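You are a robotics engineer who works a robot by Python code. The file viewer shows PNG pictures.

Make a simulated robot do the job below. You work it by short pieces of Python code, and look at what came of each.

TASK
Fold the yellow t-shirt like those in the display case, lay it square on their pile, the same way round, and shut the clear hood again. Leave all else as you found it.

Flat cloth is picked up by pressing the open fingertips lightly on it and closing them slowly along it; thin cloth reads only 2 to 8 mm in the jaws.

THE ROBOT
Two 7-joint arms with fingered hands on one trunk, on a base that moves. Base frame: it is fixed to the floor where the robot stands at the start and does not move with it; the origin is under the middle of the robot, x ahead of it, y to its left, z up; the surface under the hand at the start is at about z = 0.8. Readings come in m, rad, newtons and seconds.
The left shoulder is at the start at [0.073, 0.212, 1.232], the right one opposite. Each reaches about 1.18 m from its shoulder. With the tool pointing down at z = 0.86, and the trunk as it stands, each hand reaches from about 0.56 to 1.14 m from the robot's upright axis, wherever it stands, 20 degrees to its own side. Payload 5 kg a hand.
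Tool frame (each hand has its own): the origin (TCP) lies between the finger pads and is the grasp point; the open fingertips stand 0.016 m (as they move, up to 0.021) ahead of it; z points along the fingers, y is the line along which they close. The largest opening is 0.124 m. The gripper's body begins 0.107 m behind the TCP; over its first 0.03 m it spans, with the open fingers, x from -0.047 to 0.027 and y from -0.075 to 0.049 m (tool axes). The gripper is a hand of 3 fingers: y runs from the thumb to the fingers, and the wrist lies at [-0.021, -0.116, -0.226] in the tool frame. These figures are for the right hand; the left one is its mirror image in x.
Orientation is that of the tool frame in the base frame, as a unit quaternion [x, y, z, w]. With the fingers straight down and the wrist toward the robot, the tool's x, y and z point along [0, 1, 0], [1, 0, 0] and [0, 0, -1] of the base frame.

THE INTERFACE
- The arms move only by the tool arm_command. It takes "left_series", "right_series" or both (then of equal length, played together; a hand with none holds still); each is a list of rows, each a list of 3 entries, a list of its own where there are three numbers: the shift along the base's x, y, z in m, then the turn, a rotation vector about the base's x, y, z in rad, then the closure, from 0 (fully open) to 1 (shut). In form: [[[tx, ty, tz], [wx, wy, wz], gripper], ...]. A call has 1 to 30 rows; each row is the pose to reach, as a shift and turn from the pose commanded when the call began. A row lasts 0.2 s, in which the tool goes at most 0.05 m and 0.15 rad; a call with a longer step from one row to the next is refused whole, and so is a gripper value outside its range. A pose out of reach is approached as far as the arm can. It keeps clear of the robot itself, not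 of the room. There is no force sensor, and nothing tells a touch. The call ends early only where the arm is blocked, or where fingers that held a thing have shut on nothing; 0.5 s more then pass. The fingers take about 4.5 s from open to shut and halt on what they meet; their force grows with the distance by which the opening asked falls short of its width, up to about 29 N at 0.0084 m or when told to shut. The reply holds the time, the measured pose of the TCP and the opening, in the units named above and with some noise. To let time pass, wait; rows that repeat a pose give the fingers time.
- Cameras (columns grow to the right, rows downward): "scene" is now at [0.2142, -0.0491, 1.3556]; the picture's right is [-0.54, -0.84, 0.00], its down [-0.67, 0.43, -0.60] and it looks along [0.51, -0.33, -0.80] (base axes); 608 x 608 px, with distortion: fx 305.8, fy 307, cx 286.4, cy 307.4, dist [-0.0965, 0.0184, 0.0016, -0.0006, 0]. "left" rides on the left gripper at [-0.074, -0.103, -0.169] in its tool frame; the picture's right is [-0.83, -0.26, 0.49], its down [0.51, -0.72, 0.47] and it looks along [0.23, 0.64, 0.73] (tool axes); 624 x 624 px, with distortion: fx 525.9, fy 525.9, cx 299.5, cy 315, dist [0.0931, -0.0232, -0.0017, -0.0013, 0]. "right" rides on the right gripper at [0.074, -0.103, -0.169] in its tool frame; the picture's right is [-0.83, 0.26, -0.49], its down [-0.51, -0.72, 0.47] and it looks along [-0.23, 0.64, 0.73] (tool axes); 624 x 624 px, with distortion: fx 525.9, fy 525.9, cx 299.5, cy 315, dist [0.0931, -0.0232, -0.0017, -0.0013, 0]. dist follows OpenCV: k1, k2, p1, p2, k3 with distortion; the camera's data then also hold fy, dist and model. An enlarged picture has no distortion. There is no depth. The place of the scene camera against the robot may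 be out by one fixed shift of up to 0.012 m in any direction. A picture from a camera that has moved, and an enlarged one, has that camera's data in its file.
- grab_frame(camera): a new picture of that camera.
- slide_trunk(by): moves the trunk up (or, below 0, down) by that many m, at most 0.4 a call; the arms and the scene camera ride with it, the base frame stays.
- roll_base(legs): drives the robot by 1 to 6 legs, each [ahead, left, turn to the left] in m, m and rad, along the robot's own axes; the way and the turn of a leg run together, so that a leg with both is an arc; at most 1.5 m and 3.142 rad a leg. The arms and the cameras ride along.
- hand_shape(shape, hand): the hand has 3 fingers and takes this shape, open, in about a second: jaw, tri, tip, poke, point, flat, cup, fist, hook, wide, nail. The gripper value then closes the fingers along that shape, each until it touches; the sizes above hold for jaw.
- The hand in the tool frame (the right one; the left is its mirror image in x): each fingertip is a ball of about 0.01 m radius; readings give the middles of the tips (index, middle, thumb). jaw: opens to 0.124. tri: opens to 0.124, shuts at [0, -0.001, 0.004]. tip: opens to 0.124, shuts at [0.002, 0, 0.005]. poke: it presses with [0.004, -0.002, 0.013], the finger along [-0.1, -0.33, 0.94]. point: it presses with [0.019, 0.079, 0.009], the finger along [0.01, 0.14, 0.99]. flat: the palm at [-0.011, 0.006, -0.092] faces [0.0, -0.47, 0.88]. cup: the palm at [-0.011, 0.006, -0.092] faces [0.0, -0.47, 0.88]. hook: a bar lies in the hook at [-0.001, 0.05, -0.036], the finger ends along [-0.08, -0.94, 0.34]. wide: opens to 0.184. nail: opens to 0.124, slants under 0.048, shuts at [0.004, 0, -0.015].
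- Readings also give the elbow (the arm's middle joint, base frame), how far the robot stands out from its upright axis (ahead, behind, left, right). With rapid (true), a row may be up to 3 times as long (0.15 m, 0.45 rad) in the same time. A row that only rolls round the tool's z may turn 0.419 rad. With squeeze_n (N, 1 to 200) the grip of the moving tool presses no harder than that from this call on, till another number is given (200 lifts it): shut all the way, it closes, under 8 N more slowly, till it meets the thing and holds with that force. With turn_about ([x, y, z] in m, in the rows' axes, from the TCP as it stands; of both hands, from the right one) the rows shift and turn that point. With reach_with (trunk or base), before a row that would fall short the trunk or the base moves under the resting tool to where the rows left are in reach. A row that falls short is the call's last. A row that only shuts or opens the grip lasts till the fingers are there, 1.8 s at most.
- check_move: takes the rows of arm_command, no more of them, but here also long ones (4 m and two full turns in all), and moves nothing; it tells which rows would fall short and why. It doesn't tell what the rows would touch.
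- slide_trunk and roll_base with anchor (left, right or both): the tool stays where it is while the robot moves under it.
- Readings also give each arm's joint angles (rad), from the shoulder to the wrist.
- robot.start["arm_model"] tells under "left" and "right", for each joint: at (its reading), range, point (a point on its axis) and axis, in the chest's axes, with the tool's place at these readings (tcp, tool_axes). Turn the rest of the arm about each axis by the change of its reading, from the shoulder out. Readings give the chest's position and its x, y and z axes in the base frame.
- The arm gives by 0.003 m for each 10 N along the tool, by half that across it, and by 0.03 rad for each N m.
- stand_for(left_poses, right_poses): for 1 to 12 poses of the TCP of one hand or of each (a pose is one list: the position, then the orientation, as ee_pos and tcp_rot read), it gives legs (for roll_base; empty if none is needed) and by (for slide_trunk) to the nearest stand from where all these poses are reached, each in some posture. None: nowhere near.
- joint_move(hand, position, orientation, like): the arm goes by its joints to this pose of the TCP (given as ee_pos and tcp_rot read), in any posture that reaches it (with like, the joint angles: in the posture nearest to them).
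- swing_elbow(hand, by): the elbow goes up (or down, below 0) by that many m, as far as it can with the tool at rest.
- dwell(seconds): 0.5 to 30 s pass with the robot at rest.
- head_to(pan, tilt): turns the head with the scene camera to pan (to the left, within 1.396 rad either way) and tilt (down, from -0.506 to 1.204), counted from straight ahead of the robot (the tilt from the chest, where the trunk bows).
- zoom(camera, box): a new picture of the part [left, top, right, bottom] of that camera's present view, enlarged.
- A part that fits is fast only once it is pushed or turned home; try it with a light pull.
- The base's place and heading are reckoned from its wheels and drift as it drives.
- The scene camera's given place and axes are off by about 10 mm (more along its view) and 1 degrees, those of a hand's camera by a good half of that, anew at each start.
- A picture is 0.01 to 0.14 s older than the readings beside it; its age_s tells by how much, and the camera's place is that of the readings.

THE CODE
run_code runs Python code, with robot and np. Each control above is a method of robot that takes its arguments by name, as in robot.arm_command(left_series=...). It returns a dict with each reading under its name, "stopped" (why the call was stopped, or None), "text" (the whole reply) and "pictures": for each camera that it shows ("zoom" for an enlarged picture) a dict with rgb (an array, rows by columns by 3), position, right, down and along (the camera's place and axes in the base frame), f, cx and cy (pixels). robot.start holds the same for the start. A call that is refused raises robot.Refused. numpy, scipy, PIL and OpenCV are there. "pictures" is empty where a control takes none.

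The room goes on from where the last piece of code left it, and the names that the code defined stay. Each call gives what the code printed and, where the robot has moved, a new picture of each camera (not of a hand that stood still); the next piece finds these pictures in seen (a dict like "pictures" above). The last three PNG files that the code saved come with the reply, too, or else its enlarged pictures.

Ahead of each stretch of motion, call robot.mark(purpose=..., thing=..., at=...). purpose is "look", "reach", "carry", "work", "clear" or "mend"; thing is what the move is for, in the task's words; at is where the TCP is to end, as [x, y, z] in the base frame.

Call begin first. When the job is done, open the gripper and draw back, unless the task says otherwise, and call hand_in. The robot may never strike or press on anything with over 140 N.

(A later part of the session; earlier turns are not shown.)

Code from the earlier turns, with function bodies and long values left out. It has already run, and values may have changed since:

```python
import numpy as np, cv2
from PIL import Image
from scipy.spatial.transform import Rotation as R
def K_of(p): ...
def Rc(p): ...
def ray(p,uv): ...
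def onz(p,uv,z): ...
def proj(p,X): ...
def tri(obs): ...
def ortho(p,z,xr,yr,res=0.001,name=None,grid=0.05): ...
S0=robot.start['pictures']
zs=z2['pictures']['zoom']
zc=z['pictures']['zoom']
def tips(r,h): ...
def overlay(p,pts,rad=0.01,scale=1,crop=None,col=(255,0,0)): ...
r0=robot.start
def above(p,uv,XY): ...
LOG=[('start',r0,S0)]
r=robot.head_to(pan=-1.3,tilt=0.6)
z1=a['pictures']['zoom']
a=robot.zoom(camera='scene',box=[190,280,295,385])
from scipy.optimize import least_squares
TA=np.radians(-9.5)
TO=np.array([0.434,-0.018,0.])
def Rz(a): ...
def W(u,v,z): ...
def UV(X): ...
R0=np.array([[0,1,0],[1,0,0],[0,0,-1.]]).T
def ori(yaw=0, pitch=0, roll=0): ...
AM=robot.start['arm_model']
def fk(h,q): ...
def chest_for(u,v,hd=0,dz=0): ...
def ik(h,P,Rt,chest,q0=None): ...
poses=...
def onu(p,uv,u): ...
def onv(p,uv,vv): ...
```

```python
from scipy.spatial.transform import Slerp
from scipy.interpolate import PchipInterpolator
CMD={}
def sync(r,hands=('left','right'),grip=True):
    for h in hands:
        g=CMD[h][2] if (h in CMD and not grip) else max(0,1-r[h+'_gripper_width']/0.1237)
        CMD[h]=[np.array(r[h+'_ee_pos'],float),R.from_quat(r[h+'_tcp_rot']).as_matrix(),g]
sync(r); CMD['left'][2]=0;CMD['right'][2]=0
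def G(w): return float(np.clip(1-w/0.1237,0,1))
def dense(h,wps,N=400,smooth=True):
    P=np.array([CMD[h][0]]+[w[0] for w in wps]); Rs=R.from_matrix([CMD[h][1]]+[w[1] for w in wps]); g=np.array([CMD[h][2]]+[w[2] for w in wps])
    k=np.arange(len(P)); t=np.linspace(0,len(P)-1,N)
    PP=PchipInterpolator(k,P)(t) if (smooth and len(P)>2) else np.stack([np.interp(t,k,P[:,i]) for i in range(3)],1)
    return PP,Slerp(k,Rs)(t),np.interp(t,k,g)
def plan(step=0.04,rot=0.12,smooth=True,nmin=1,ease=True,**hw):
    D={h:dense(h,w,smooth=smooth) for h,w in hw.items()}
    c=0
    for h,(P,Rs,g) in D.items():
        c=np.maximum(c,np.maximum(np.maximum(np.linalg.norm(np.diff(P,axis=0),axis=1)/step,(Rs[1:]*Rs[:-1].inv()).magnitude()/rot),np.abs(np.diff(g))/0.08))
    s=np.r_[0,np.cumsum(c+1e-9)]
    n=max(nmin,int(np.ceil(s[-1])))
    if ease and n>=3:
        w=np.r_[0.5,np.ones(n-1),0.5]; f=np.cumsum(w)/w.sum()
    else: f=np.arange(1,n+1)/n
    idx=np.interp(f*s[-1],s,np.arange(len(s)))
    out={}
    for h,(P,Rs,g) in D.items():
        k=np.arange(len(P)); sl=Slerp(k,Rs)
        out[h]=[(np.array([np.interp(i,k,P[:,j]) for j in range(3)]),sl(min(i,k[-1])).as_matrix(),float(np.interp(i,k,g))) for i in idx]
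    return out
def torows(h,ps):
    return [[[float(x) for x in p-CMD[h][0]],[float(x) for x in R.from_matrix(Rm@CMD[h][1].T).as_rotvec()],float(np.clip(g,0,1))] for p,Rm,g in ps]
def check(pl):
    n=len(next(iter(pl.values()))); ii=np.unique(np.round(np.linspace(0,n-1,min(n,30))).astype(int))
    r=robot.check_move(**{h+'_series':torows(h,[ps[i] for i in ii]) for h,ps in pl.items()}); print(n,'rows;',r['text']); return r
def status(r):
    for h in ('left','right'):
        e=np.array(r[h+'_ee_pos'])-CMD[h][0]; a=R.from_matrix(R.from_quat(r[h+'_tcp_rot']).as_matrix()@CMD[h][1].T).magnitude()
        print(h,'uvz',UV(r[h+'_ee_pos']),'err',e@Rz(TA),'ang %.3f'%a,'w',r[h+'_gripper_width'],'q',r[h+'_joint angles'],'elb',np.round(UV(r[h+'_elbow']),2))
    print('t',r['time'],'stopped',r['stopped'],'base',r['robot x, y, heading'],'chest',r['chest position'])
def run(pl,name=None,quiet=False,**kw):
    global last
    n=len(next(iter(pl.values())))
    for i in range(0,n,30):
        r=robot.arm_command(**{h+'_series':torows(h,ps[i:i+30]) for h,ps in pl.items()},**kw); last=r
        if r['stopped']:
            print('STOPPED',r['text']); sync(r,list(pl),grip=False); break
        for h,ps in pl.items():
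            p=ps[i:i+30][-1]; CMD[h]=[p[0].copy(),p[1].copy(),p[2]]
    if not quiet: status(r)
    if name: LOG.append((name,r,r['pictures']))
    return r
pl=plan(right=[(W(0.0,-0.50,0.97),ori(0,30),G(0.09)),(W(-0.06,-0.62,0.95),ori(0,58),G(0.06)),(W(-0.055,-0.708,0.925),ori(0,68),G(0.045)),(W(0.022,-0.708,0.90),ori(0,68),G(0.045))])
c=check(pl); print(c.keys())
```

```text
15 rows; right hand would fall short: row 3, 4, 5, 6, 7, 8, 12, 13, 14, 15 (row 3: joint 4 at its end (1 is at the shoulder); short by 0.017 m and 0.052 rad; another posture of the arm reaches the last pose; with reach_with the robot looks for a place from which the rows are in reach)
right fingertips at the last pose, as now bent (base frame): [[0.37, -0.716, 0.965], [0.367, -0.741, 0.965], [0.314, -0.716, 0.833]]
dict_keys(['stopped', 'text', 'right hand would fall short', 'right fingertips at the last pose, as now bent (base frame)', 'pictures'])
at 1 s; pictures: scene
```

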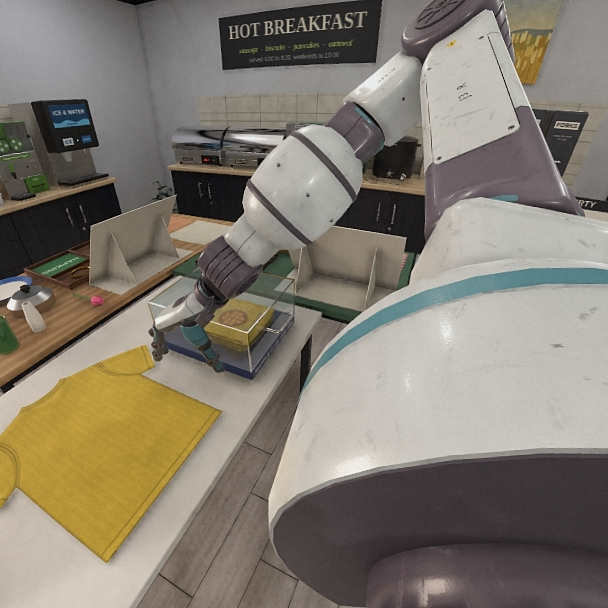

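```python
poses=[('right','handlepre',(-0.04,-0.71,0.92),(0,62)),('right','handle0',(0.02,-0.71,0.9),(0,65)),('right','handle20',(0.065,-0.71,1.01),(0,55)),('right','handle45',(0.17,-0.71,1.12),(0,45)),('right','handle100',(0.49,-0.71,1.16),(0,10)),
('right','Lhem',(0.085,-0.13,0.815),(80,0)),('left','Lcuff',(0.42,-0.05,0.815),(-80,0)),('left','Rcuff',(0.41,-0.55,0.815),(-80,0)),('right','Rhem',(0.085,-0.46,0.815),(85,0)),
('left','hem',(0.075,-0.23,0.815),(-25,0)),('right','hem',(0.075,-0.37,0.815),(25,0)),('left','col',(0.51,-0.23,0.83),(-25,0)),('right','col',(0.51,-0.37,0.83),(25,0)),
('left','pile',(0.29,-0.8,0.9),(-80,0)),('right','pile',(0.13,-0.8,0.9),(90,0)),('left','pileHi',(0.29,-0.62,1.1),(-80,0))]
for st in [(-0.50,-0.30,-15),(-0.52,-0.36,-8),(-0.50,-0.34,-12),(-0.48,-0.34,-15)]:
    print(st)
    for h,n,p,o in poses:
        q,e,mg,pts=ik(h,W(*p),ori(*o),chest_for(*st))
        print(' ',h,n,np.round(q,2),'err %.3f margin %.2f'%(e,mg),'elbow',np.round(pts[3],2))
def pq(p,o): return [float(x) for x in np.r_[W(*p),R.from_matrix(ori(*o)).as_quat()]]
print(robot.stand_for(right_poses=[pq(p,o) for h,n,p,o in poses if h=='right'],left_poses=[pq(p,o) for h,n,p,o in poses if h=='left'])['text'])
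```

```text
(-0.5, -0.3, -15)
  right handlepre [-0.09  0.54  0.16  2.36 -0.04 -0.04  0.59] err 0.000 margin 0.15 elbow [-0.73 -0.72  0.87]
  right handle0 [ 0.1   0.83 -0.15  2.23 -1.51 -0.36  2.15] err 0.000 margin 0.28 elbow [-0.66 -0.84  0.92]
  right handle20 [ 0.34  0.86 -0.07  2.39 -0.06 -0.51  0.89] err 0.000 margin 0.13 elbow [-0.59 -0.87  0.92]
  right handle45 [ 1.22  1.11 -0.69  2.25  0.3  -0.81  1.01] err 0.000 margin 0.26 elbow [-0.42 -0.98  1.08]
  right handle100 [ 1.99  0.37 -1.05  0.93  1.04 -1.12  0.22] err 0.000 margin 0.77 elbow [-0.08 -0.79  1.22]
  right Lhem [ 1.56  0.12 -1.45  1.7   1.18 -1.04 -0.16] err 0.000 margin 0.52 elbow [-0.08 -0.66  1.01]
  left Lcuff [ 1.43  0.88 -0.82  1.02  1.72 -1.31 -1.23] err 0.000 margin 0.70 elbow [-0.01  0.15  1.06]
  left Rcuff [ 1.63  0.25 -1.07  0.86  1.43 -1.07 -0.74] err 0.000 margin 0.65 elbow [ 0.07 -0.15  1.06]
  right Rhem [ 1.47  0.67 -1.24  1.85  1.55 -1.14 -0.74] err 0.000 margin 0.67 elbow [-0.23 -0.88  1.03]
  left hem [ 1.13  1.2  -1.09  2.39  0.51 -1.17  1.08] err 0.000 margin 0.12 elbow [-0.13  0.27  1.08]
  right hem [ 1.48  0.58 -1.41  2.13  0.61 -1.23  0.85] err 0.000 margin 0.38 elbow [-0.2  -0.84  1.01]
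  left col [ 1.54  0.7  -1.02  1.16  1.01 -0.96  0.21] err 0.000 margin 1.05 elbow [0.03 0.07 1.06]
  right col [ 1.79 -0.2  -1.24  0.35  1.26 -0.82 -0.24] err 0.001 margin 0.20 elbow [-0.02 -0.52  1.12]
  left pile [ 1.81 -0.08 -1.29  0.78  1.41 -0.99 -0.38] err 0.000 margin 0.32 elbow [ 0.05 -0.31  1.13]
  right pile [ 1.67  0.92 -1.2   1.39  1.97 -1.49 -1.43] err 0.000 margin 0.52 elbow [-0.29 -0.95  1.13]
  left pileHi [ 1.96  0.33 -1.21  1.31  1.52 -1.23 -0.2 ] err 0.000 margin 0.73 elbow [ 0.1  -0.12  1.2 ]
(-0.52, -0.36, -8)
  right handlepre [-0.15  0.4   0.18  2.43 -0.25 -0.09  0.68] err 0.000 margin 0.08 elbow [-0.73 -0.74  0.86]
  right handle0 [ 0.01  0.35  0.11  2.29 -0.23 -0.04  0.6 ] err 0.000 margin 0.22 elbow [-0.67 -0.73  0.82]
  right handle20 [ 0.27  0.78 -0.02  2.46 -0.17 -0.62  0.89] err 0.000 margin 0.05 elbow [-0.56 -0.91  0.89]
  right handle45 [ 1.17  1.15 -0.65  2.32  0.21 -0.94  1.11] err 0.000 margin 0.19 elbow [-0.38 -1.03  1.08]
  right handle100 [ 1.98  0.48 -1.06  1.03  0.99 -1.16  0.34] err 0.000 margin 0.85 elbow [-0.07 -0.84  1.22]
  right Lhem [ 1.57  0.12 -1.43  1.63  1.15 -1.03 -0.1 ] err 0.000 margin 0.52 elbow [-0.06 -0.67  1.01]
  left Lcuff [ 1.59  0.67 -0.88  0.68  1.69 -1.4  -1.42] err 0.000 margin 0.60 elbow [-0.02  0.06  1.08]
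  left Rcuff [ 1.68  0.12 -1.08  0.68  1.49 -1.1  -0.91] err 0.000 margin 0.52 elbow [ 0.03 -0.2   1.07]
  right Rhem [ 1.45  0.71 -1.22  1.87  1.49 -1.1  -0.63] err 0.000 margin 0.64 elbow [-0.19 -0.91  1.02]
  left hem [ 1.17  1.17 -1.08  2.3   0.62 -1.09  0.9 ] err 0.000 margin 0.21 elbow [-0.21  0.24  1.08]
  right hem [ 1.5   0.57 -1.43  2.12  0.57 -1.27  0.97] err 0.000 margin 0.40 elbow [-0.15 -0.86  1.02]
  left col [ 1.6   0.54 -0.99  0.96  1.06 -0.95  0.  ] err 0.000 margin 0.92 elbow [ 0.   -0.    1.06]
  right col [ 1.79 -0.14 -1.21  0.35  1.2  -0.81 -0.15] err 0.001 margin 0.26 elbow [-0.01 -0.55  1.12]
  left pile [ 1.82 -0.15 -1.31  0.74  1.48 -1.   -0.49] err 0.000 margin 0.26 elbow [ 0.02 -0.33  1.13]
  right pile [ 1.58  1.03 -1.11  1.52  1.95 -1.42 -1.32] err 0.000 margin 0.58 elbow [-0.28 -1.01  1.12]
  left pileHi [ 1.97  0.25 -1.21  1.24  1.57 -1.25 -0.32] err 0.000 margin 0.66 elbow [ 0.06 -0.14  1.2 ]
(-0.5, -0.34, -12)
  right handlepre [-0.14  0.45  0.16  2.42 -0.15 -0.06  0.61] err 0.000 margin 0.09 elbow [-0.73 -0.73  0.86]
  right handle0 [ 0.02  0.41  0.07  2.28 -0.13 -0.02  0.54] err 0.000 margin 0.23 elbow [-0.67 -0.72  0.82]
  right handle20 [ 0.3   0.82 -0.06  2.45 -0.14 -0.58  0.89] err 0.000 margin 0.06 elbow [-0.57 -0.9   0.9 ]
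  right handle45 [ 1.2   1.12 -0.68  2.32  0.24 -0.9   1.07] err 0.000 margin 0.19 elbow [-0.39 -1.01  1.08]
  right handle100 [ 1.98  0.43 -1.07  1.03  1.01 -1.15  0.32] err 0.000 margin 0.84 elbow [-0.07 -0.83  1.22]
  right Lhem [ 1.56  0.1  -1.45  1.67  1.15 -1.04 -0.1 ] err 0.000 margin 0.50 elbow [-0.06 -0.67  1.01]
  left Lcuff [ 1.48  0.83 -0.86  0.92  1.73 -1.35 -1.3 ] err 0.000 margin 0.66 elbow [-0.02  0.11  1.07]
  left Rcuff [ 1.63  0.24 -1.07  0.87  1.45 -1.09 -0.77] err 0.000 margin 0.65 elbow [ 0.06 -0.16  1.05]
  right Rhem [ 1.46  0.68 -1.24  1.88  1.5  -1.11 -0.66] err 0.000 margin 0.63 elbow [-0.2  -0.9   1.02]
  left hem [ 1.1   1.23 -1.05  2.38  0.55 -1.11  1.  ] err 0.000 margin 0.14 elbow [-0.17  0.25  1.09]
  right hem [ 1.5   0.55 -1.44  2.14  0.57 -1.27  0.93] err 0.000 margin 0.38 elbow [-0.16 -0.86  1.01]
  left col [ 1.55  0.67 -1.01  1.12  1.04 -0.96  0.13] err 0.000 margin 1.05 elbow [0.02 0.04 1.06]
  right col [ 1.78 -0.14 -1.26  0.46  1.2  -0.83 -0.1 ] err 0.000 margin 0.27 elbow [-0.01 -0.56  1.11]
  left pile [ 1.8  -0.05 -1.3   0.87  1.41 -1.   -0.37] err 0.000 margin 0.35 elbow [ 0.06 -0.31  1.12]
  right pile [ 1.62  0.98 -1.16  1.5   1.96 -1.44 -1.35] err 0.000 margin 0.57 elbow [-0.28 -0.99  1.12]
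  left pileHi [ 1.96  0.33 -1.21  1.34  1.54 -1.24 -0.23] err 0.000 margin 0.74 elbow [ 0.09 -0.13  1.2 ]
(-0.48, -0.34, -15)
  right handlepre [-0.14  0.48  0.12  2.43 -0.13 -0.05  0.59] err 0.000 margin 0.08 elbow [-0.73 -0.73  0.87]
  right handle0 [ 0.02  0.43  0.03  2.3  -0.11 -0.01  0.52] err 0.000 margin 0.22 elbow [-0.67 -0.72  0.83]
  right handle20 [ 0.32  0.83 -0.12  2.47 -0.15 -0.58  0.9 ] err 0.000 margin 0.05 elbow [-0.57 -0.9   0.9 ]
  right handle45 [ 1.23  1.08 -0.72  2.34  0.25 -0.91  1.05] err 0.000 margin 0.17 elbow [-0.39 -1.01  1.07]
  right handle100 [ 1.99  0.41 -1.1   1.07  1.02 -1.15  0.35] err 0.000 margin 0.81 elbow [-0.07 -0.84  1.22]
  right Lhem [ 1.56  0.05 -1.48  1.69  1.13 -1.04 -0.08] err 0.000 margin 0.46 elbow [-0.05 -0.67  1.01]
  left Lcuff [ 1.38  0.95 -0.79  1.06  1.76 -1.32 -1.25] err 0.000 margin 0.69 elbow [-0.02  0.14  1.06]
  left Rcuff [ 1.59  0.36 -1.07  1.04  1.42 -1.08 -0.67] err 0.000 margin 0.76 elbow [ 0.09 -0.13  1.04]
  right Rhem [ 1.47  0.64 -1.27  1.91  1.49 -1.12 -0.64] err 0.000 margin 0.61 elbow [-0.2  -0.91  1.02]
  left hem [ 0.98  1.31 -0.99  2.44  0.5  -1.09  1.08] err 0.000 margin 0.07 elbow [-0.15  0.26  1.11]
  right hem [ 1.5   0.51 -1.47  2.16  0.56 -1.28  0.94] err 0.000 margin 0.36 elbow [-0.16 -0.86  1.01]
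  left col [ 1.51  0.79 -1.01  1.25  1.04 -0.95  0.22] err 0.000 margin 1.05 elbow [0.03 0.07 1.06]
  right col [ 1.77 -0.14 -1.31  0.55  1.18 -0.84 -0.03] err 0.000 margin 0.26 elbow [-0.   -0.59  1.11]
  left pile [ 1.77  0.05 -1.29  1.02  1.34 -1.01 -0.26] err 0.000 margin 0.45 elbow [ 0.09 -0.29  1.11]
  right pile [ 1.64  0.95 -1.18  1.53  1.96 -1.44 -1.34] err 0.000 margin 0.57 elbow [-0.28 -1.    1.12]
  left pileHi [ 1.95  0.43 -1.2   1.45  1.53 -1.24 -0.15] err 0.000 margin 0.77 elbow [ 0.12 -0.11  1.2 ]
legs: [[0.15, -0.15, 0.0], [0.0, 0.0, -0.524]]
by: 0.1
at 1 s; pictures: scene
```

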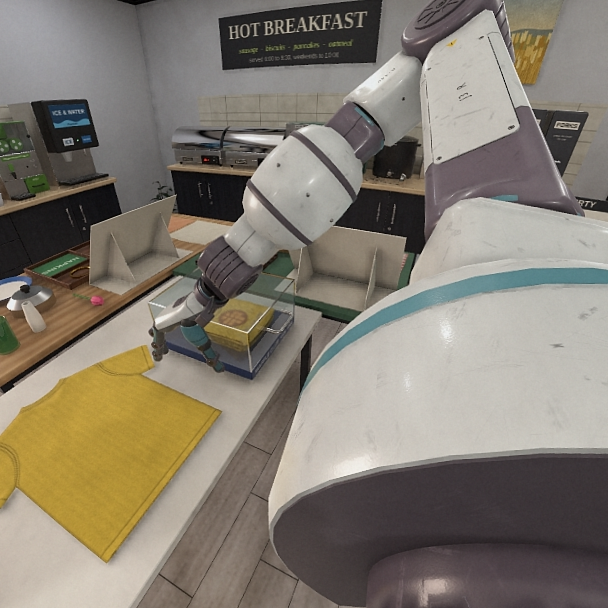

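```python
pH=LOG[1][2]['scene']
print('cardboard',[UV(onz(pH,uv,0.75)) for uv in [(296,292),(368,318)]])
p=W(0.13,-0.455,1.02)
robot.mark(purpose='reach',thing='handle of the clear hood',at=list(p))
pl=plan(right=[(p,ori(14,15),G(0.08))])
r=run(pl,'lift')
a=robot.zoom(camera='scene',box=[135,270,245,380]); z3=a['pictures']['zoom']
```

```text
Traceback (most recent call last):
  File "code11", line 2, in <module>
    pH=LOG[1][2]['scene']
       ~~~~~~~~~^^^^^^^^^
KeyError: 'scene'
at 1 s; pictures: none, as the robot has not moved
```

```python
def snap(name,cams=('scene','left','right')):
    P={c:robot.grab_frame(camera=c)['pictures'][c] for c in cams}
    SN[name]=dict(P); SN[name]['r']=last; return P
SN={'start':dict(S0,r=r0)}; last=r
pH=snap('headR',('scene',))['scene']
print('cardboard',[UV(onz(pH,uv,0.75)) for uv in [(296,292),(368,318)]])
p=W(0.13,-0.455,1.02)
robot.mark(purpose='reach',thing='handle of the clear hood',at=list(p))
pl=plan(right=[(p,ori(14,15),G(0.08))])
r=run(pl); snap('lift')
a=robot.zoom(camera='scene',box=[135,270,245,380]); z3=a['pictures']['zoom']
```

```text
cardboard [array([ 0.157 , -1.0945,  0.75  ]), array([-0.1447, -1.0417,  0.75  ])]
left uvz [ 0.2105 -0.0144  0.9389] err [ 0.0001  0.0004 -0.0002] ang 0.002 w 0.1237 q [1.735, 0.461, -1.395, 2.098, 0.682, -1.71, 1.484] elb [-0.01  0.42  1.1 ]
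right uvz [ 0.1295 -0.4541  1.0206] err [-0.0005  0.0009  0.0006] ang 0.002 w 0.0838 q [1.035, 2.169, -0.99, 2.412, 0.476, -0.246, 1.384] elb [-0.37 -0.68  1.45]
t 3.1 stopped None base [-0.001, 0.0044, -0.002] chest [0.0558, 0.0005, 1.2417]
at 3 s; pictures: scene, right, 019_zoom.png
```

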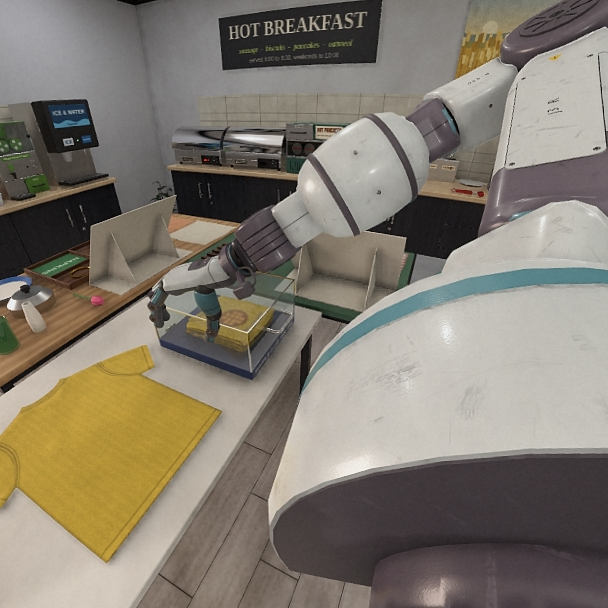

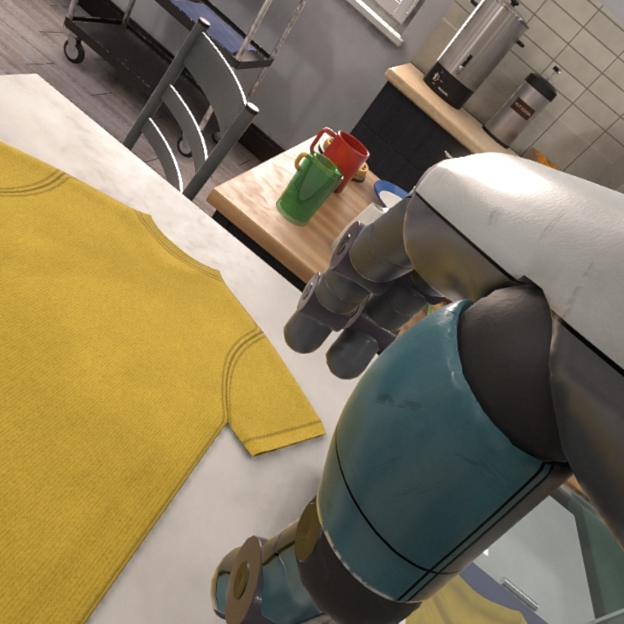

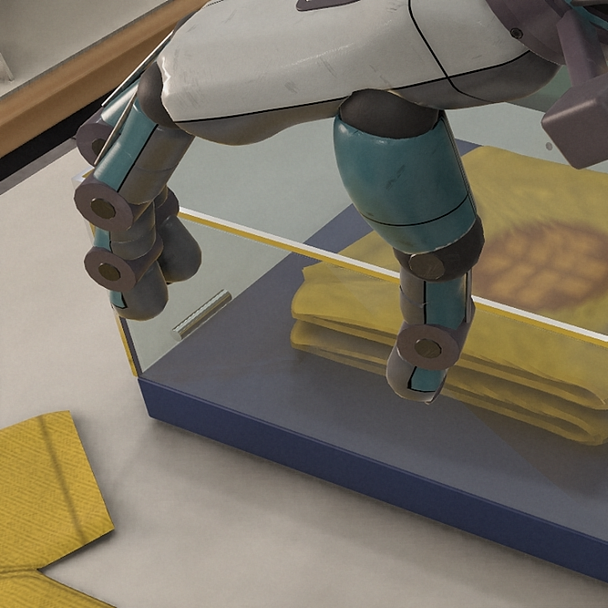

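```python
def leg_to(r,u,v,hd):
    x,y,h=r['robot x, y, heading']; T=W(u,v,0); th=TA+np.radians(hd)-h
    d=(Rz(-h)@np.array([T[0]-x,T[1]-y,0]))[:2]
    if abs(th)<1e-4: return [float(d[0]),float(d[1]),0.]
    V=np.array([[np.sin(th),-(1-np.cos(th))],[1-np.cos(th),np.sin(th)]])/th
    a=np.linalg.solve(V,d); return [float(a[0]),float(a[1]),float(th)]
lg=leg_to(r,-0.49,-0.29,-14); print(lg)
robot.mark(purpose='reach',thing='handle of the clear hood',at=list(W(-0.12,-0.87,1.02)))
r=robot.roll_base(legs=[lg],anchor='left'); last=r
sync(r,grip=False); status(r); print(UV(list(r['robot x, y, heading'][:2])+[0]))
r=robot.head_to(pan=-0.12,tilt=0.52); last=r
P=snap('rolled')
print(P['scene']['position'],P['scene']['along'])
```

```text
[-0.04787979235891389, -0.2440986648844619, -0.40815237421866746]
left uvz [ 0.2102 -0.0136  0.9388] err [0. 0. 0.] ang 0.000 w 0.1237 q [1.573, 1.48, -1.23, 2.224, 0.84, -1.244, 1.271] elb [-0.18  0.34  1.21]
right uvz [-0.133  -0.8836  1.0204] err [0. 0. 0.] ang 0.000 w 0.081 q [1.033, 2.169, -0.99, 2.41, 0.476, -0.244, 1.384] elb [-0.67 -0.89  1.45]
t 8.8 stopped None base [-0.0947, -0.2275, -0.41] chest [-0.0443, -0.2478, 1.2413]
[-0.4869 -0.2939  0.    ]
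[ 0.1292 -0.3388  1.3973] [ 0.748  -0.4402 -0.4967]
at 11 s; pictures: scene, right
```

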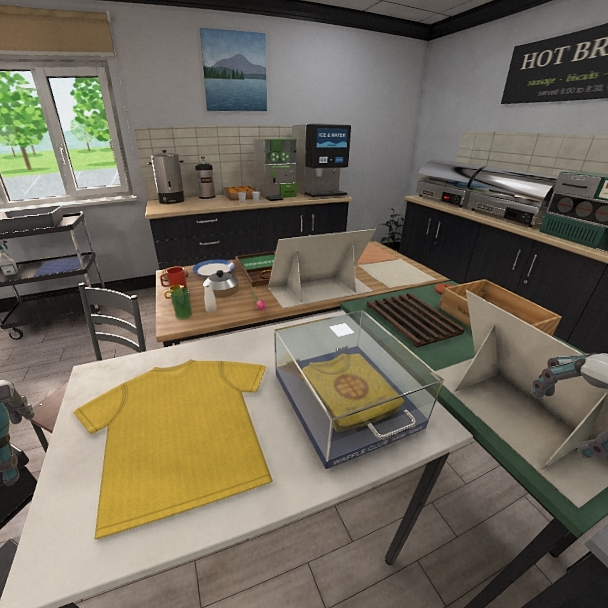

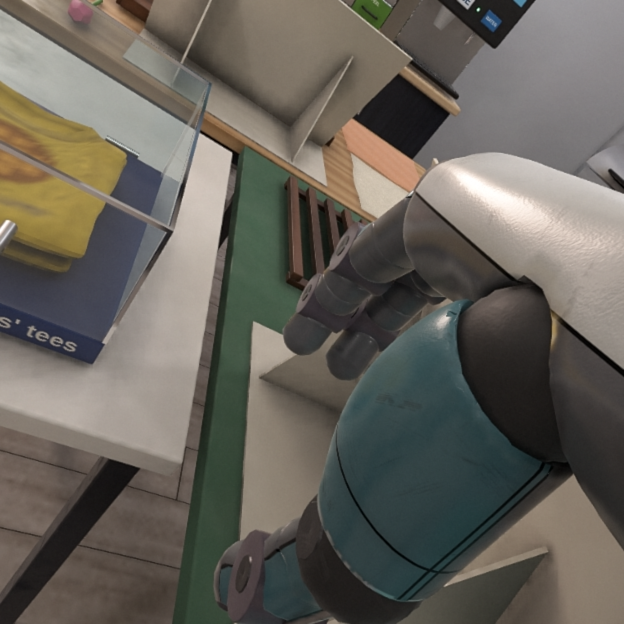

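```python
def zm(cam,box,name,save=None):
    p=robot.zoom(camera=cam,box=box)['pictures']['zoom']; p=dict(p); p['cam']=cam; p['r']=last; Z[name]=p
    if save: Image.fromarray(p['rgb']).save(save)
    return p
Z={}
for n,p,rr in [('zs',zs,r0),('zc',zc,r0),('z1',z1,LOG[1][1]),('z3',z3,SN['lift']['r'])]:
    Z[n]=dict(p,cam='scene',r=rr)
for n,s in SN.items():
    for c in ('scene','left','right'):
        if c in s: Z[n+'_'+c]=dict(s[c],cam=c,r=s['r'])
zm('scene',[265,290,480,505],'case2','a.png'); zm('scene',[55,330,285,560],'shirt2','b.png'); zm('scene',[295,335,420,460],'pile2','c.png');
```

```text
at 11 s; pictures: a.png, b.png, c.png
```

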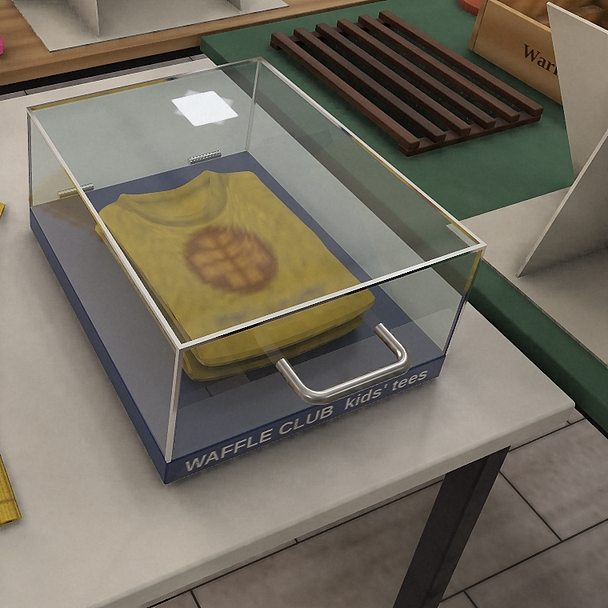

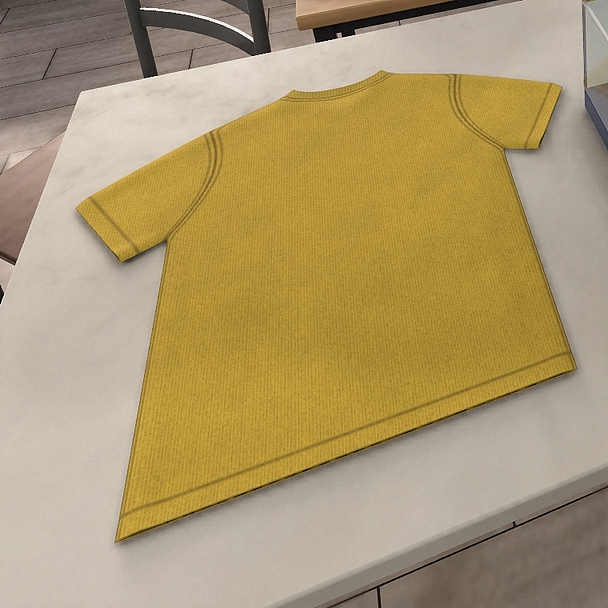

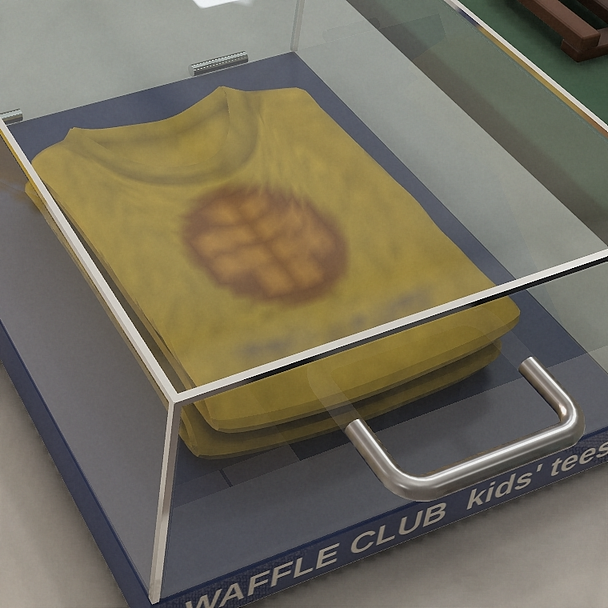

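```python
OBS={
'shirt2':dict(cuffLt=(75,208),cuffLl=(122,260),pitL=(167,240),shL=(213,131),colL=(293,90),colR=(381,70),shR=(455,74),cuffRt=(561,85),cuffRl=(538,148),pitR=(503,148),hemR=(576,368),hemL=(115,541),tBL=(80,92)),
'zs':dict(cuffLl=(125,312),pitL=(153,295),shL=(141,210),colL=(197,173),colR=(272,153),shR=(344,155),cuffRt=(447,161),cuffRl=(446,214),pitR=(415,215),hemR=(538,371),hemL=(234,487)),
'start_left':dict(cuffLt=(360,236),cuffLl=(465,296),pitL=(513,259),shL=(487,99),colL=(583,3),tBL=(289,110)),
'start_right':dict(colL=(206,45),colR=(290,119),cuffRt=(412,312),cuffRl=(335,339)),
'lift_right':dict(shL=(64,174),colL=(151,214),colR=(220,271),shR=(260,331),cuffRt=(325,433),cuffRl=(252,456),pitR=(228,423),tBL=(37,74)),
'case2':dict(hFL=(179,345),hFR=(487,245),hBL=(28,109),hBR=(260,58),bFL=(165,484),attL=(281,362),attR=(380,327),tFR=(575,403)),
'zc':dict(hFL=(304,331),hFR=(547,242),hBL=(77,137),hBR=(285,83),bFL=(226,456),attL=(352,350),attR=(434,322),tFR=(551,390),tBR=(165,103)),
'z1':dict(hFL=(394,292),hFR=(556,109),hBL=(35,188),bFL=(407,457),attL=(456,282),attR=(509,217),hemR=(299,568),cuffRt=(31,338),cuffRl=(59,415)),
'rolled_right':dict(hFR=(172,229),hBR=(211,84),bFR=(94,363),tFR=(183,461),tBR=(232,150)),
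}
TIP=[('zs','left',2,(78,381)),('zc','right',2,(179,381)),('zc','right',0,(45,281)),('z3','right',0,(143,299)),('z3','right',1,(180,262)),('z3','right',2,(412,382)),
('start_left','left',1,(231,303)),('start_right','right',1,(356,326)),('lift_right','right',0,(304,333)),('lift_right','right',1,(346,359))]
GROUP={**{k:'shirt' for k in 'cuffLt cuffLl pitL shL colL colR shR cuffRt cuffRl pitR hemR hemL'.split()},**{k:'table' for k in 'tBL tFR tBR bFL bFR'.split()},**{k:'hood' for k in 'hFL hFR hBL hBR'.split()},'attL':'att','attR':'att'}
CAL={c:np.zeros(6) for c in ('scene','left','right')}
def fix(p,cam=None,cal=None,odo=None):
    cam=cam or p['cam']; c=(cal or CAL)[cam]; M=Rc(p); q=dict(p)
    pos=np.array(p['position'])+M.T@c[3:]; M2=R.from_rotvec(c[:3]).as_matrix()@M
    if odo is not None:
        Q=Rz(odo[2]); pos=Q@pos+np.array([odo[0],odo[1],0]); M2=M2@Q.T
    q['position']=pos; q['right'],q['down'],q['along']=M2; return q
def stand_of(p): return tuple(np.round(np.array(p['r']['robot x, y, heading'])/0.04).astype(int))
def BA(cur,verbose=True):
    names=sorted({k for o in OBS.values() for k in o}); groups=sorted(set(GROUP.values()))
    stands=sorted({stand_of(Z[n]) for n in OBS}-{stand_of(Z[cur])})
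    X0=[]
    for k in names:
        ob=[(Z[n],o[k]) for n,o in OBS.items() if k in o]
        X0.append(tri(ob)[0] if len(ob)>1 and GROUP.get(k) not in('shirt','table') else onz(*ob[0],0.8))
    X0=np.array(X0); g0=[np.mean([X0[i,2] for i,k in enumerate(names) if GROUP.get(k)==g]) for g in groups]
    rays={(n,k):Rc(Z[n])@ray(Z[n],uv) for n,o in OBS.items() for k,uv in o.items()}
    trays=[Rc(Z[n])@ray(Z[n],uv) for n,h,i,uv in TIP]
    hp=[n for n in OBS if Z[n]['cam']!='scene']
    def un(x):
        cal={c:x[6*i:6*i+6] for i,c in enumerate(('scene','left','right'))}; k=18
        od={s:x[k+3*i:k+3*i+3] for i,s in enumerate(stands)}; k+=3*len(stands)
        gz=dict(zip(groups,x[k:k+len(groups)])); k+=len(groups)
        dp={n:x[k+3*i:k+3*i+3] for i,n in enumerate(hp)}; k+=3*len(hp)
        return cal,od,gz,dp,dict(zip(names,x[k:].reshape(-1,3)))
    def f(x,lab=None):
        cal,od,gz,dp,X=un(x); res=[]
        for n,o in OBS.items():
            q=fix(Z[n],cal=cal,odo=od.get(stand_of(Z[n]))); M=Rc(q)
            for k in o:
                c=M@(X[k]-q['position']-dp.get(n,0)); e=np.cross(c/np.linalg.norm(c),rays[n,k])/0.0025; res+=list(e)
                if lab is not None and np.linalg.norm(e)>1.5: lab.append((n,k,round(np.linalg.norm(e),1)))
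        for (n,h,i,uv),v in zip(TIP,trays):
            q=fix(Z[n],cal=cal); c=Rc(q)@(tips(Z[n]['r'],h)[i]-q['position']); e=np.cross(c,v)/(0.003 if Z[n]['cam']=='scene' else 0.0015); res+=list(e)
            if lab is not None: lab.append((n,h,i,round(np.linalg.norm(e),1)))
        for c,s in (('scene',1),('left',.6),('right',.6)): res+=list(cal[c][:3]/(0.0175*s))+list(cal[c][3:]/(0.01*s))
        for s in stands: res+=list(od[s]/np.array([.01,.01,.015]))
        for n in hp: res+=list(dp[n]/0.002)
        for k in names:
            if k in GROUP: res.append((X[k][2]-gz[GROUP[k]])/0.001)
        res.append((gz['shirt']-gz['table']-0.005)/0.003)
        if 'tz' in globals(): res.append((gz['table']-tz)/0.001)
        return np.array(res)
    x0=np.r_[np.zeros(18+3*len(stands)),g0,np.zeros(3*len(hp)),X0.ravel()]
    s=least_squares(f,x0,loss='soft_l1',f_scale=2,x_scale=0.01)
    cal,od,gz,dp,X=un(s.x); lab=[]; f(s.x,lab)
    cov=np.linalg.inv(s.jac.T@s.jac); sd=un(np.sqrt(np.diag(cov)))
    if verbose:
        print('cost',s.cost,lab); print(cal); print(od); print(gz,sd[2])
        for k in names: print(k,UV(X[k]),sd[4][k])
    CAL.update(cal); return X,gz
LM,GZ=BA('case2')
```

```text
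cost 20.738612667899147 [('zs', 'left', 2, np.float64(2.0)), ('zc', 'right', 2, np.float64(0.6)), ('zc', 'right', 0, np.float64(1.3)), ('z3', 'right', 0, np.float64(0.4)), ('z3', 'right', 1, np.float64(0.7)), ('z3', 'right', 2, np.float64(0.9)), ('start_left', 'left', 1, np.float64(0.7)), ('start_right', 'right', 1, np.float64(0.6)), ('lift_right', 'right', 0, np.float64(0.1)), ('lift_right', 'right', 1, np.float64(0.6))]
{'scene': array([ 0.0095,  0.0059,  0.004 , -0.0045,  0.0008, -0.0106]), 'left': array([ 0.0224,  0.0024, -0.0047,  0.0007,  0.0031,  0.004 ]), 'right': array([-0.0048, -0.0148,  0.0045,  0.0031, -0.0023,  0.0023])}
{(np.int64(0), np.int64(0), np.int64(0)): array([ 0.0033, -0.0027, -0.0022])}
{'att': np.float64(0.9003428225278527), 'hood': np.float64(0.9566980056331009), 'shirt': np.float64(0.804303514583218), 'table': np.float64(0.8005643661052124)} {'att': np.float64(0.005272598563184192), 'hood': np.float64(0.0031889013901487844), 'shirt': np.float64(0.004100247928158447), 'table': np.float64(0.004674727133752965)}
attL [ 0.0601 -0.6537  0.9003] [0.0033 0.0046 0.0053]
attR [ 0.0599 -0.7447  0.9004] [0.0033 0.0054 0.0053]
bFL [ 0.058  -0.5658  0.8007] [0.003  0.0029 0.0048]
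bFR [ 0.0621 -0.8303  0.8006] [0.0041 0.0037 0.0048]
colL [ 0.5145 -0.2337  0.804 ] [0.0058 0.0022 0.0041]
colR [ 0.5145 -0.3387  0.8042] [0.0061 0.002  0.0042]
cuffLl [ 0.3153 -0.0847  0.8043] [0.0044 0.0023 0.0042]
cuffLt [ 0.4025 -0.0288  0.8043] [0.0053 0.0029 0.0042]
cuffRl [ 0.3162 -0.4879  0.8043] [0.0043 0.002  0.0042]
cuffRt [ 0.4045 -0.5422  0.8043] [0.0052 0.0027 0.0042]
hBL [ 0.3596 -0.5585  0.9567] [0.0048 0.0029 0.0033]
hBR [ 0.3642 -0.8244  0.9563] [0.0051 0.0041 0.0033]
hFL [ 0.0581 -0.5647  0.9569] [0.0028 0.0026 0.0033]
hFR [ 0.0593 -0.8294  0.9569] [0.0029 0.0032 0.0031]
hemL [ 0.0703 -0.122   0.8043] [0.0035 0.0021 0.0042]
hemR [ 0.0719 -0.4518  0.8043] [0.0029 0.002  0.0042]
pitL [ 0.3274 -0.1194  0.8042] [0.0045 0.0021 0.0042]
pitR [ 0.3293 -0.4527  0.8042] [0.0045 0.0019 0.0042]
shL [ 0.4705 -0.1487  0.8046] [0.0056 0.0023 0.0042]
shR [ 0.4714 -0.423   0.8044] [0.0058 0.0023 0.0042]
tBL [0.6067 0.0098 0.8005] [0.0083 0.0038 0.0048]
tBR [ 0.6074 -0.9147  0.8008] [0.0089 0.0069 0.0048]
tFR [-0.0014 -0.9218  0.8004] [0.0031 0.0043 0.0047]
at 11 s; pictures: none, as the robot has not moved
```

```python
c2=fix(Z['case2']); p2=fix(Z['pile2'])
print('bar',[UV(onz(p2,uv,0.9003)) for uv in [(430,486),(490,462),(555,436)]])
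odo0=np.array([0.0033,-0.0027,-0.0022])
X,e=tri([(c2,(76,191)),(fix(Z['z3'],odo=odo0),(202,314))]); print('hingeL',UV(X),e, 'R',UV(onz(c2,(205,157),X[2])))
print('base top FL',UV(above(c2,(168,459),LM['bFL'])), 'BR',UV(above(c2,(246,150),LM['hBR'])))
for zz in (0.865,0.875,0.885): print(zz,[np.round(UV(onz(p2,uv,zz))[:2],3) for uv in [(32,160),(72,128),(222,87),(304,90),(520,312),(218,425)]])
HG=np.array([0.365,0.830]); HV=-0.699; B0=np.array([0.022,0.9003])
def hood(th,B=None):
    d=(B0 if B is None else B)-HG; a=np.radians(th)
    return W(HG[0]+d[0]*np.cos(a)+d[1]*np.sin(a),HV,HG[1]-d[0]*np.sin(a)+d[1]*np.cos(a))
def hp(th): return 66-0.55*th
wp=[(W(-0.07,-0.76,0.97),ori(0,45),G(0.06)),(W(-0.04,HV,0.925),ori(0,66),G(0.045)),(hood(0),ori(0,66),G(0.045))]
check(plan(right=wp))
check(plan(right=wp+[(hood(t),ori(0,hp(t)),1) for t in range(10,111,10)]));
```

```text
bar [array([ 0.0239, -0.6658,  0.9003]), array([ 0.0247, -0.6957,  0.9003]), array([ 0.0255, -0.7292,  0.9003])]
hingeL [ 0.3682 -0.6136  0.8317] [0.0007268389181533105, 0.0007268389181534419] R [ 0.3703 -0.7733  0.8317]
base top FL [ 0.0585 -0.5651  0.8312] BR [ 0.3646 -0.8238  0.8322]
0.865 [array([ 0.294, -0.608]), array([ 0.31, -0.64]), array([ 0.313, -0.739]), array([ 0.293, -0.783]), array([ 0.109, -0.789]), array([ 0.103, -0.618])]
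0.875 [array([ 0.283, -0.603]), array([ 0.3  , -0.635]), array([ 0.302, -0.732]), array([ 0.283, -0.775]), array([ 0.102, -0.781]), array([ 0.096, -0.613])]
0.885 [array([ 0.273, -0.599]), array([ 0.289, -0.63 ]), array([ 0.292, -0.725]), array([ 0.273, -0.767]), array([ 0.096, -0.773]), array([ 0.09 , -0.608])]
11 rows; right hand would fall short: row 4 (row 4: joint 4 at its end (1 is at the shoulder); short by 0.02 m and 0.07 rad; another posture of the arm reaches the last pose; with reach_with the robot looks for a place from which the rows are in reach)
right fingertips at the last pose, as now bent (base frame): [[0.365, -0.707, 0.943], [0.362, -0.73, 0.944], [0.324, -0.709, 0.853]]
31 rows; right hand would fall short: row 4 (row 4: joint 4 at its end (1 is at the shoulder); short by 0.021 m and 0.07 rad; another posture of the arm reaches the last pose; with reach_with the robot looks for a place from which the rows are in reach)
right fingertips at the last pose, as now bent (base frame): [[0.909, -0.798, 1.128], [0.906, -0.821, 1.128], [0.81, -0.79, 1.119]]
at 11 s; pictures: scene
```

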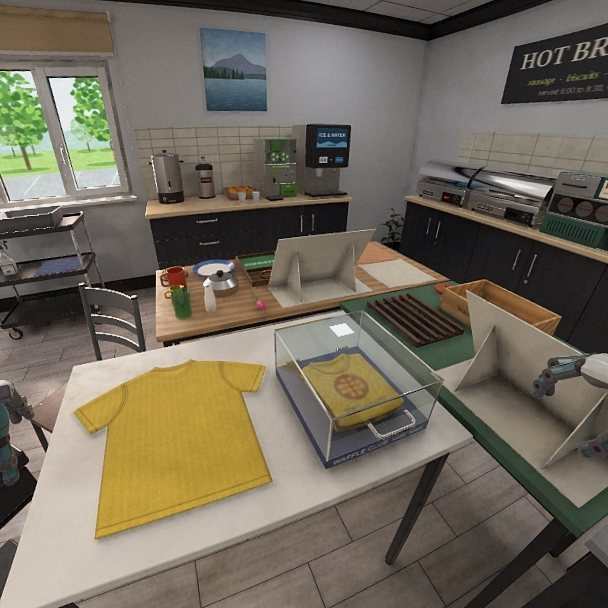

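```python
HG=np.array([0.369,0.832]); HV=-0.697; B0=np.array([0.0245,0.9003])
for wp in ([(W(-0.05,-0.80,0.95),ori(0,42),G(0.06)),(W(-0.025,HV,0.92),ori(0,66),G(0.045))],
           [(W(-0.04,-0.82,0.94),ori(0,45),G(0.06)),(W(-0.025,HV,0.92),ori(0,66),G(0.045))]):
    pl=plan(right=wp); check(pl)
    print([round(float(np.linalg.norm(p+Rm@np.array([-0.021,-0.116,-0.226])-(np.array(last['chest position'])+np.array(last['chest axes']).T@np.array([0.02,-0.2117,0])))),3) for p,Rm,g in pl['right']])
```

```text
9 rows; every row is in reach
right fingertips at the last pose, as now bent (base frame): [[0.319, -0.698, 0.962], [0.316, -0.72, 0.963], [0.278, -0.699, 0.872]]
[0.394, 0.391, 0.393, 0.397, 0.403, 0.407, 0.414, 0.423, 0.428]
9 rows; every row is in reach
right fingertips at the last pose, as now bent (base frame): [[0.319, -0.698, 0.962], [0.316, -0.72, 0.963], [0.278, -0.699, 0.872]]
[0.398, 0.403, 0.41, 0.42, 0.43, 0.432, 0.431, 0.429, 0.428]
at 11 s; pictures: scene
```

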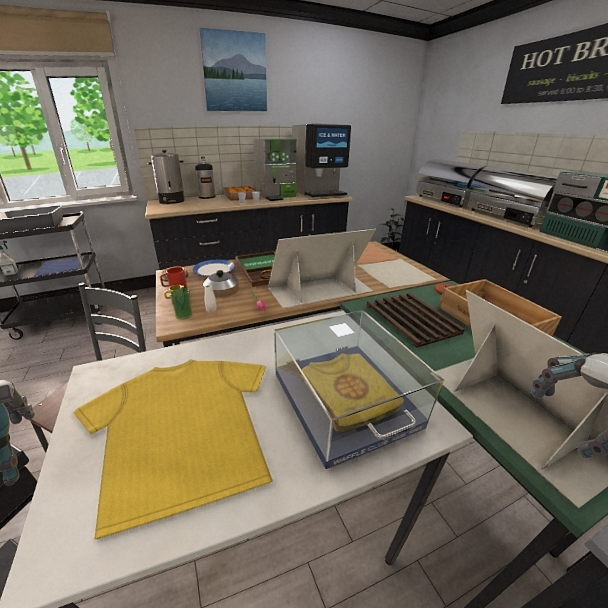

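```python
robot.mark(purpose='reach',thing='handle of the clear hood',at=list(hood(0)))
wp=[(W(-0.05,-0.80,0.95),ori(0,42),G(0.06)),(W(-0.022,HV,0.920),ori(0,66),G(0.045))]
r=run(plan(right=wp))
def snap(name,cams=('scene','left','right')):
    P={c:robot.grab_frame(camera=c)['pictures'][c] for c in cams}
    for c in cams: Z[name+'_'+c]=dict(P[c],cam=c,r=last)
    return {c:fix(Z[name+'_'+c]) for c in cams}
P=snap('pre')
bar=[W(B0[0],v,B0[1]) for v in np.arange(-0.735,-0.66,0.01)]
q=fix(zm('scene',[335,370,465,500],'prez'))
Image.fromarray(np.hstack([overlay(P['right'],bar,0.0045)[:608],overlay(q,list(tips(r,'right')))])).save('a.png')
print(r['right_fingertips'])
```

```text
left uvz [ 0.2103 -0.014   0.9391] err [ 0.0001 -0.0004  0.0003] ang 0.000 w 0.1237 q [1.573, 1.478, -1.23, 2.224, 0.84, -1.246, 1.271] elb [-0.18  0.34  1.21]
right uvz [-0.0221 -0.6965  0.9198] err [-0.0001  0.0005 -0.0002] ang 0.003 w 0.0452 q [1.573, 1.428, -2.063, 2.33, -1.401, -1.208, 2.337] elb [-0.5  -0.99  1.17]
t 12.8 stopped None base [-0.0948, -0.2276, -0.41] chest [-0.0445, -0.2482, 1.2413]
[[0.0086, 0.0305, 0.0051], [-0.0153, 0.0318, 0.0038], [-0.0002, -0.032, 0.0033]]
at 13 s; pictures: scene, right, a.png
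```

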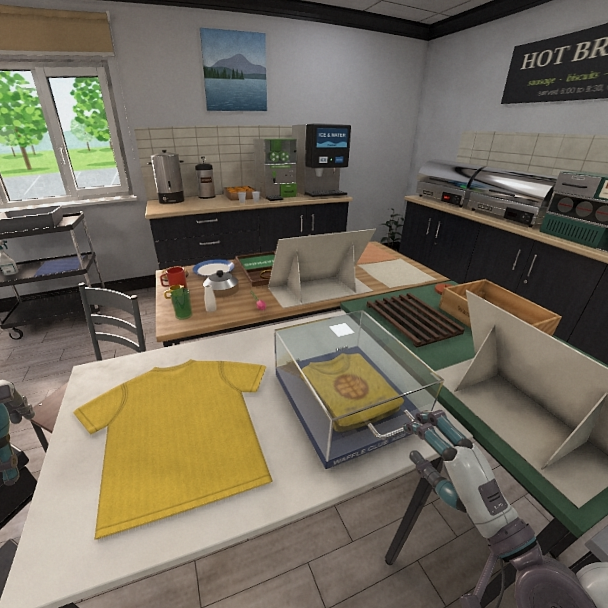

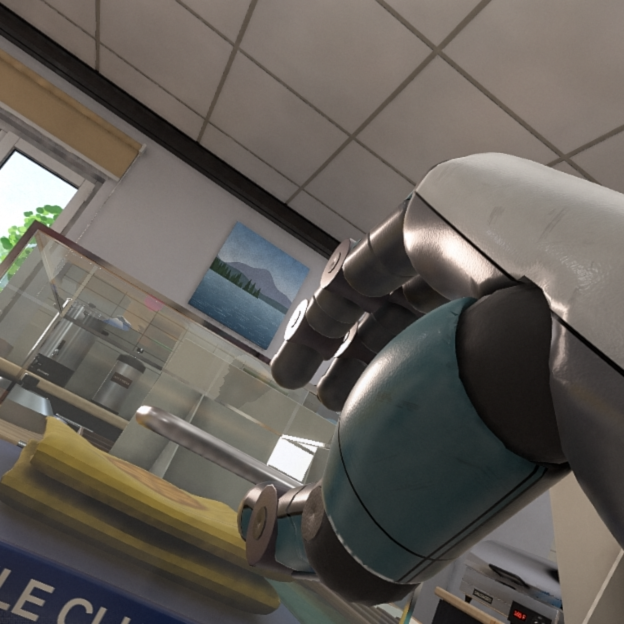

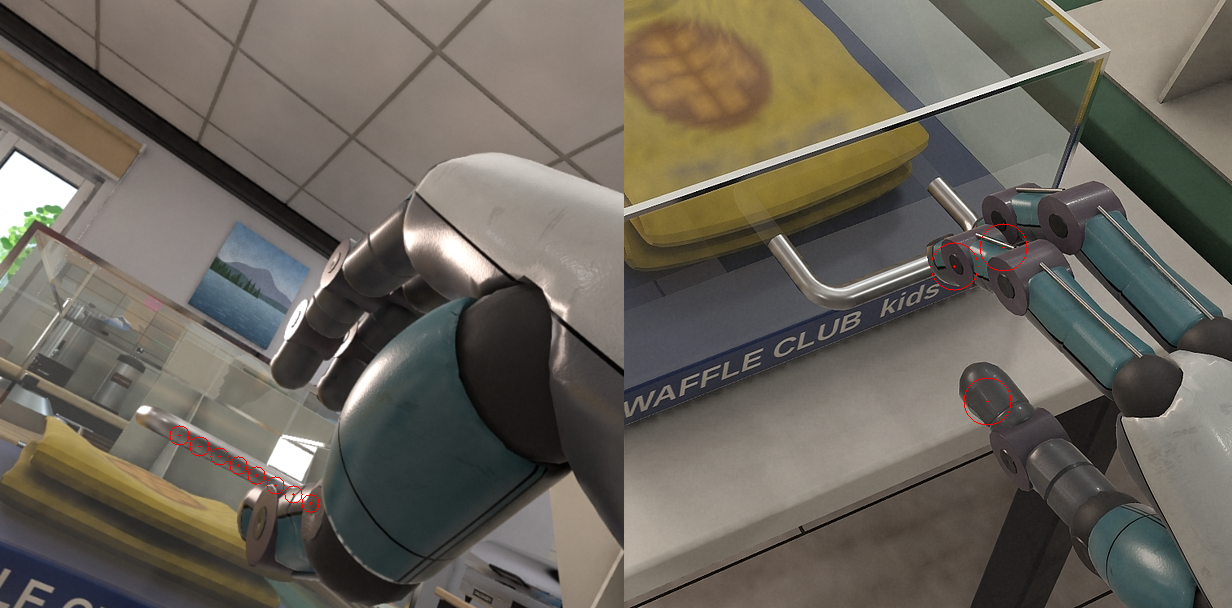

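```python
B0=np.array([0.0255,0.9012])
pl=plan(step=0.02,right=[(hood(0),ori(0,66),G(0.04))])
pl['right']+=[(hood(0),ori(0,66),1.0)]*2
r=run(pl,squeeze_n=16)
print(r['right_fingertips'])
P=snap('grip',('scene','right'))
zm('scene',[335,370,465,500],'gz','a.png');
```

```text
left uvz [ 0.2106 -0.0137  0.9387] err [ 0.0003 -0.0001 -0.0001] ang 0.003 w 0.1237 q [1.573, 1.478, -1.232, 2.224, 0.838, -1.244, 1.271] elb [-0.18  0.34  1.21]
right uvz [ 0.0262 -0.6974  0.9   ] err [ 0.0007 -0.0004 -0.0012] ang 0.003 w 0.002 q [1.621, 1.323, -2.072, 2.238, -1.332, -1.213, 2.344] elb [-0.46 -0.99  1.15]
t 16.5 stopped None base [-0.0947, -0.2276, -0.41] chest [-0.044, -0.2483, 1.2414]
[[0.0088, 0.0075, 0.0047], [-0.0154, 0.0094, 0.0033], [0.0005, -0.0116, 0.0033]]
at 17 s; pictures: scene, right, a.png
```

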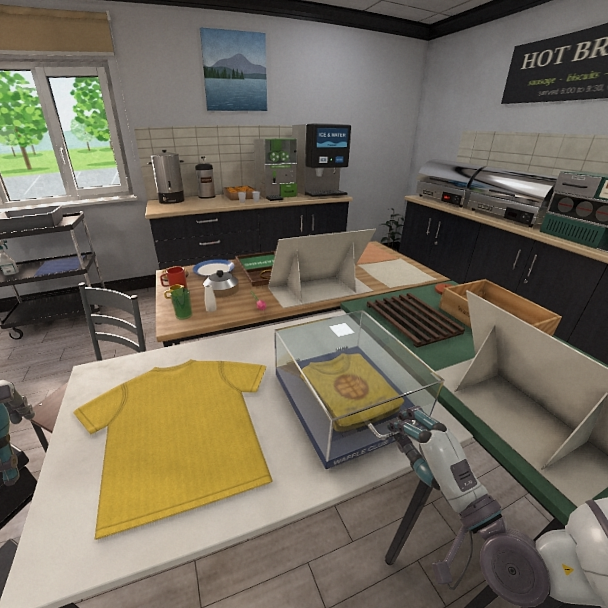

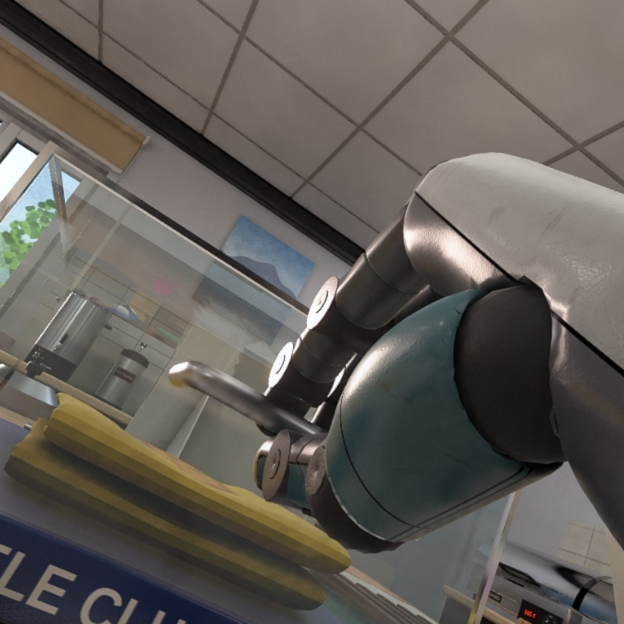

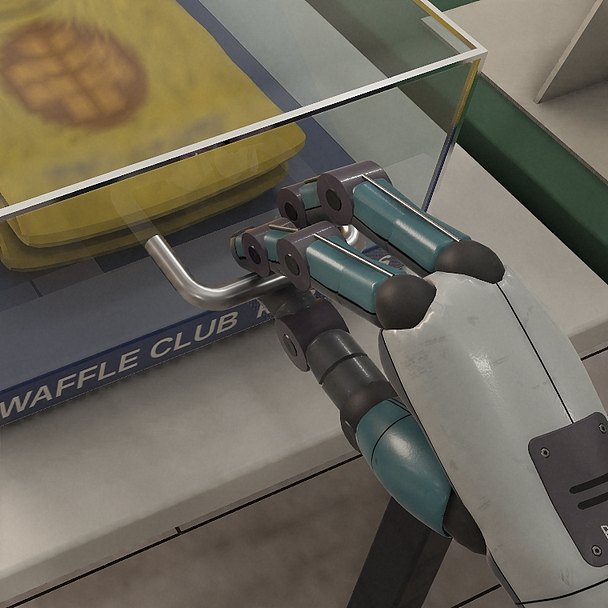

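```python
BT=np.array([0,0,-0.006])
b=UV(CMD['right'][0]+CMD['right'][1]@BT); print(b)
HG=np.array([0.366,0.833]); B0=np.array([b[0],b[2]])
def hpose(t,g=1.0):
    Rm=ori(0,hp(t)); return (hood(t)-Rm@BT,Rm,g)
def hp(th): return 66-0.62*th
robot.mark(purpose='work',thing='clear hood',at=list(hpose(95)[0]))
pl={'right':[hpose(t) for t in [1.5,4,8,13,18,24,30,36,42,48,54,60,66,72,77,81,84]]}
check(pl)
r=run(pl); print(r['right_fingertips'])
P=snap('h84',('scene','right'))
zm('scene',[250,190,480,420],'gz','a.png');
```

```text
[ 0.02   -0.697   0.9036]
17 rows; every row is in reach
right fingertips at the last pose, as now bent (base frame): [[0.724, -0.764, 1.175], [0.722, -0.788, 1.177], [0.704, -0.77, 1.172]]
left uvz [ 0.2108 -0.0141  0.9385] err [ 0.0006 -0.0005 -0.0003] ang 0.003 w 0.1237 q [1.574, 1.48, -1.23, 2.224, 0.84, -1.246, 1.269] elb [-0.18  0.34  1.21]
right uvz [ 0.4011 -0.696   1.1753] err [-0.0005  0.001  -0.0033] ang 0.004 w 0.0008 q [2.454, 0.688, -1.916, 1.428, 1.391, -0.761, 0.658] elb [-0.18 -0.87  1.37]
t 20.5 stopped None base [-0.0948, -0.2276, -0.41] chest [-0.0436, -0.2485, 1.241]
[[0.01, 0.0068, 0.0046], [-0.0163, 0.0073, 0.0041], [0.0003, -0.0109, 0.0022]]
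at 20 s; pictures: scene, right, a.png
```

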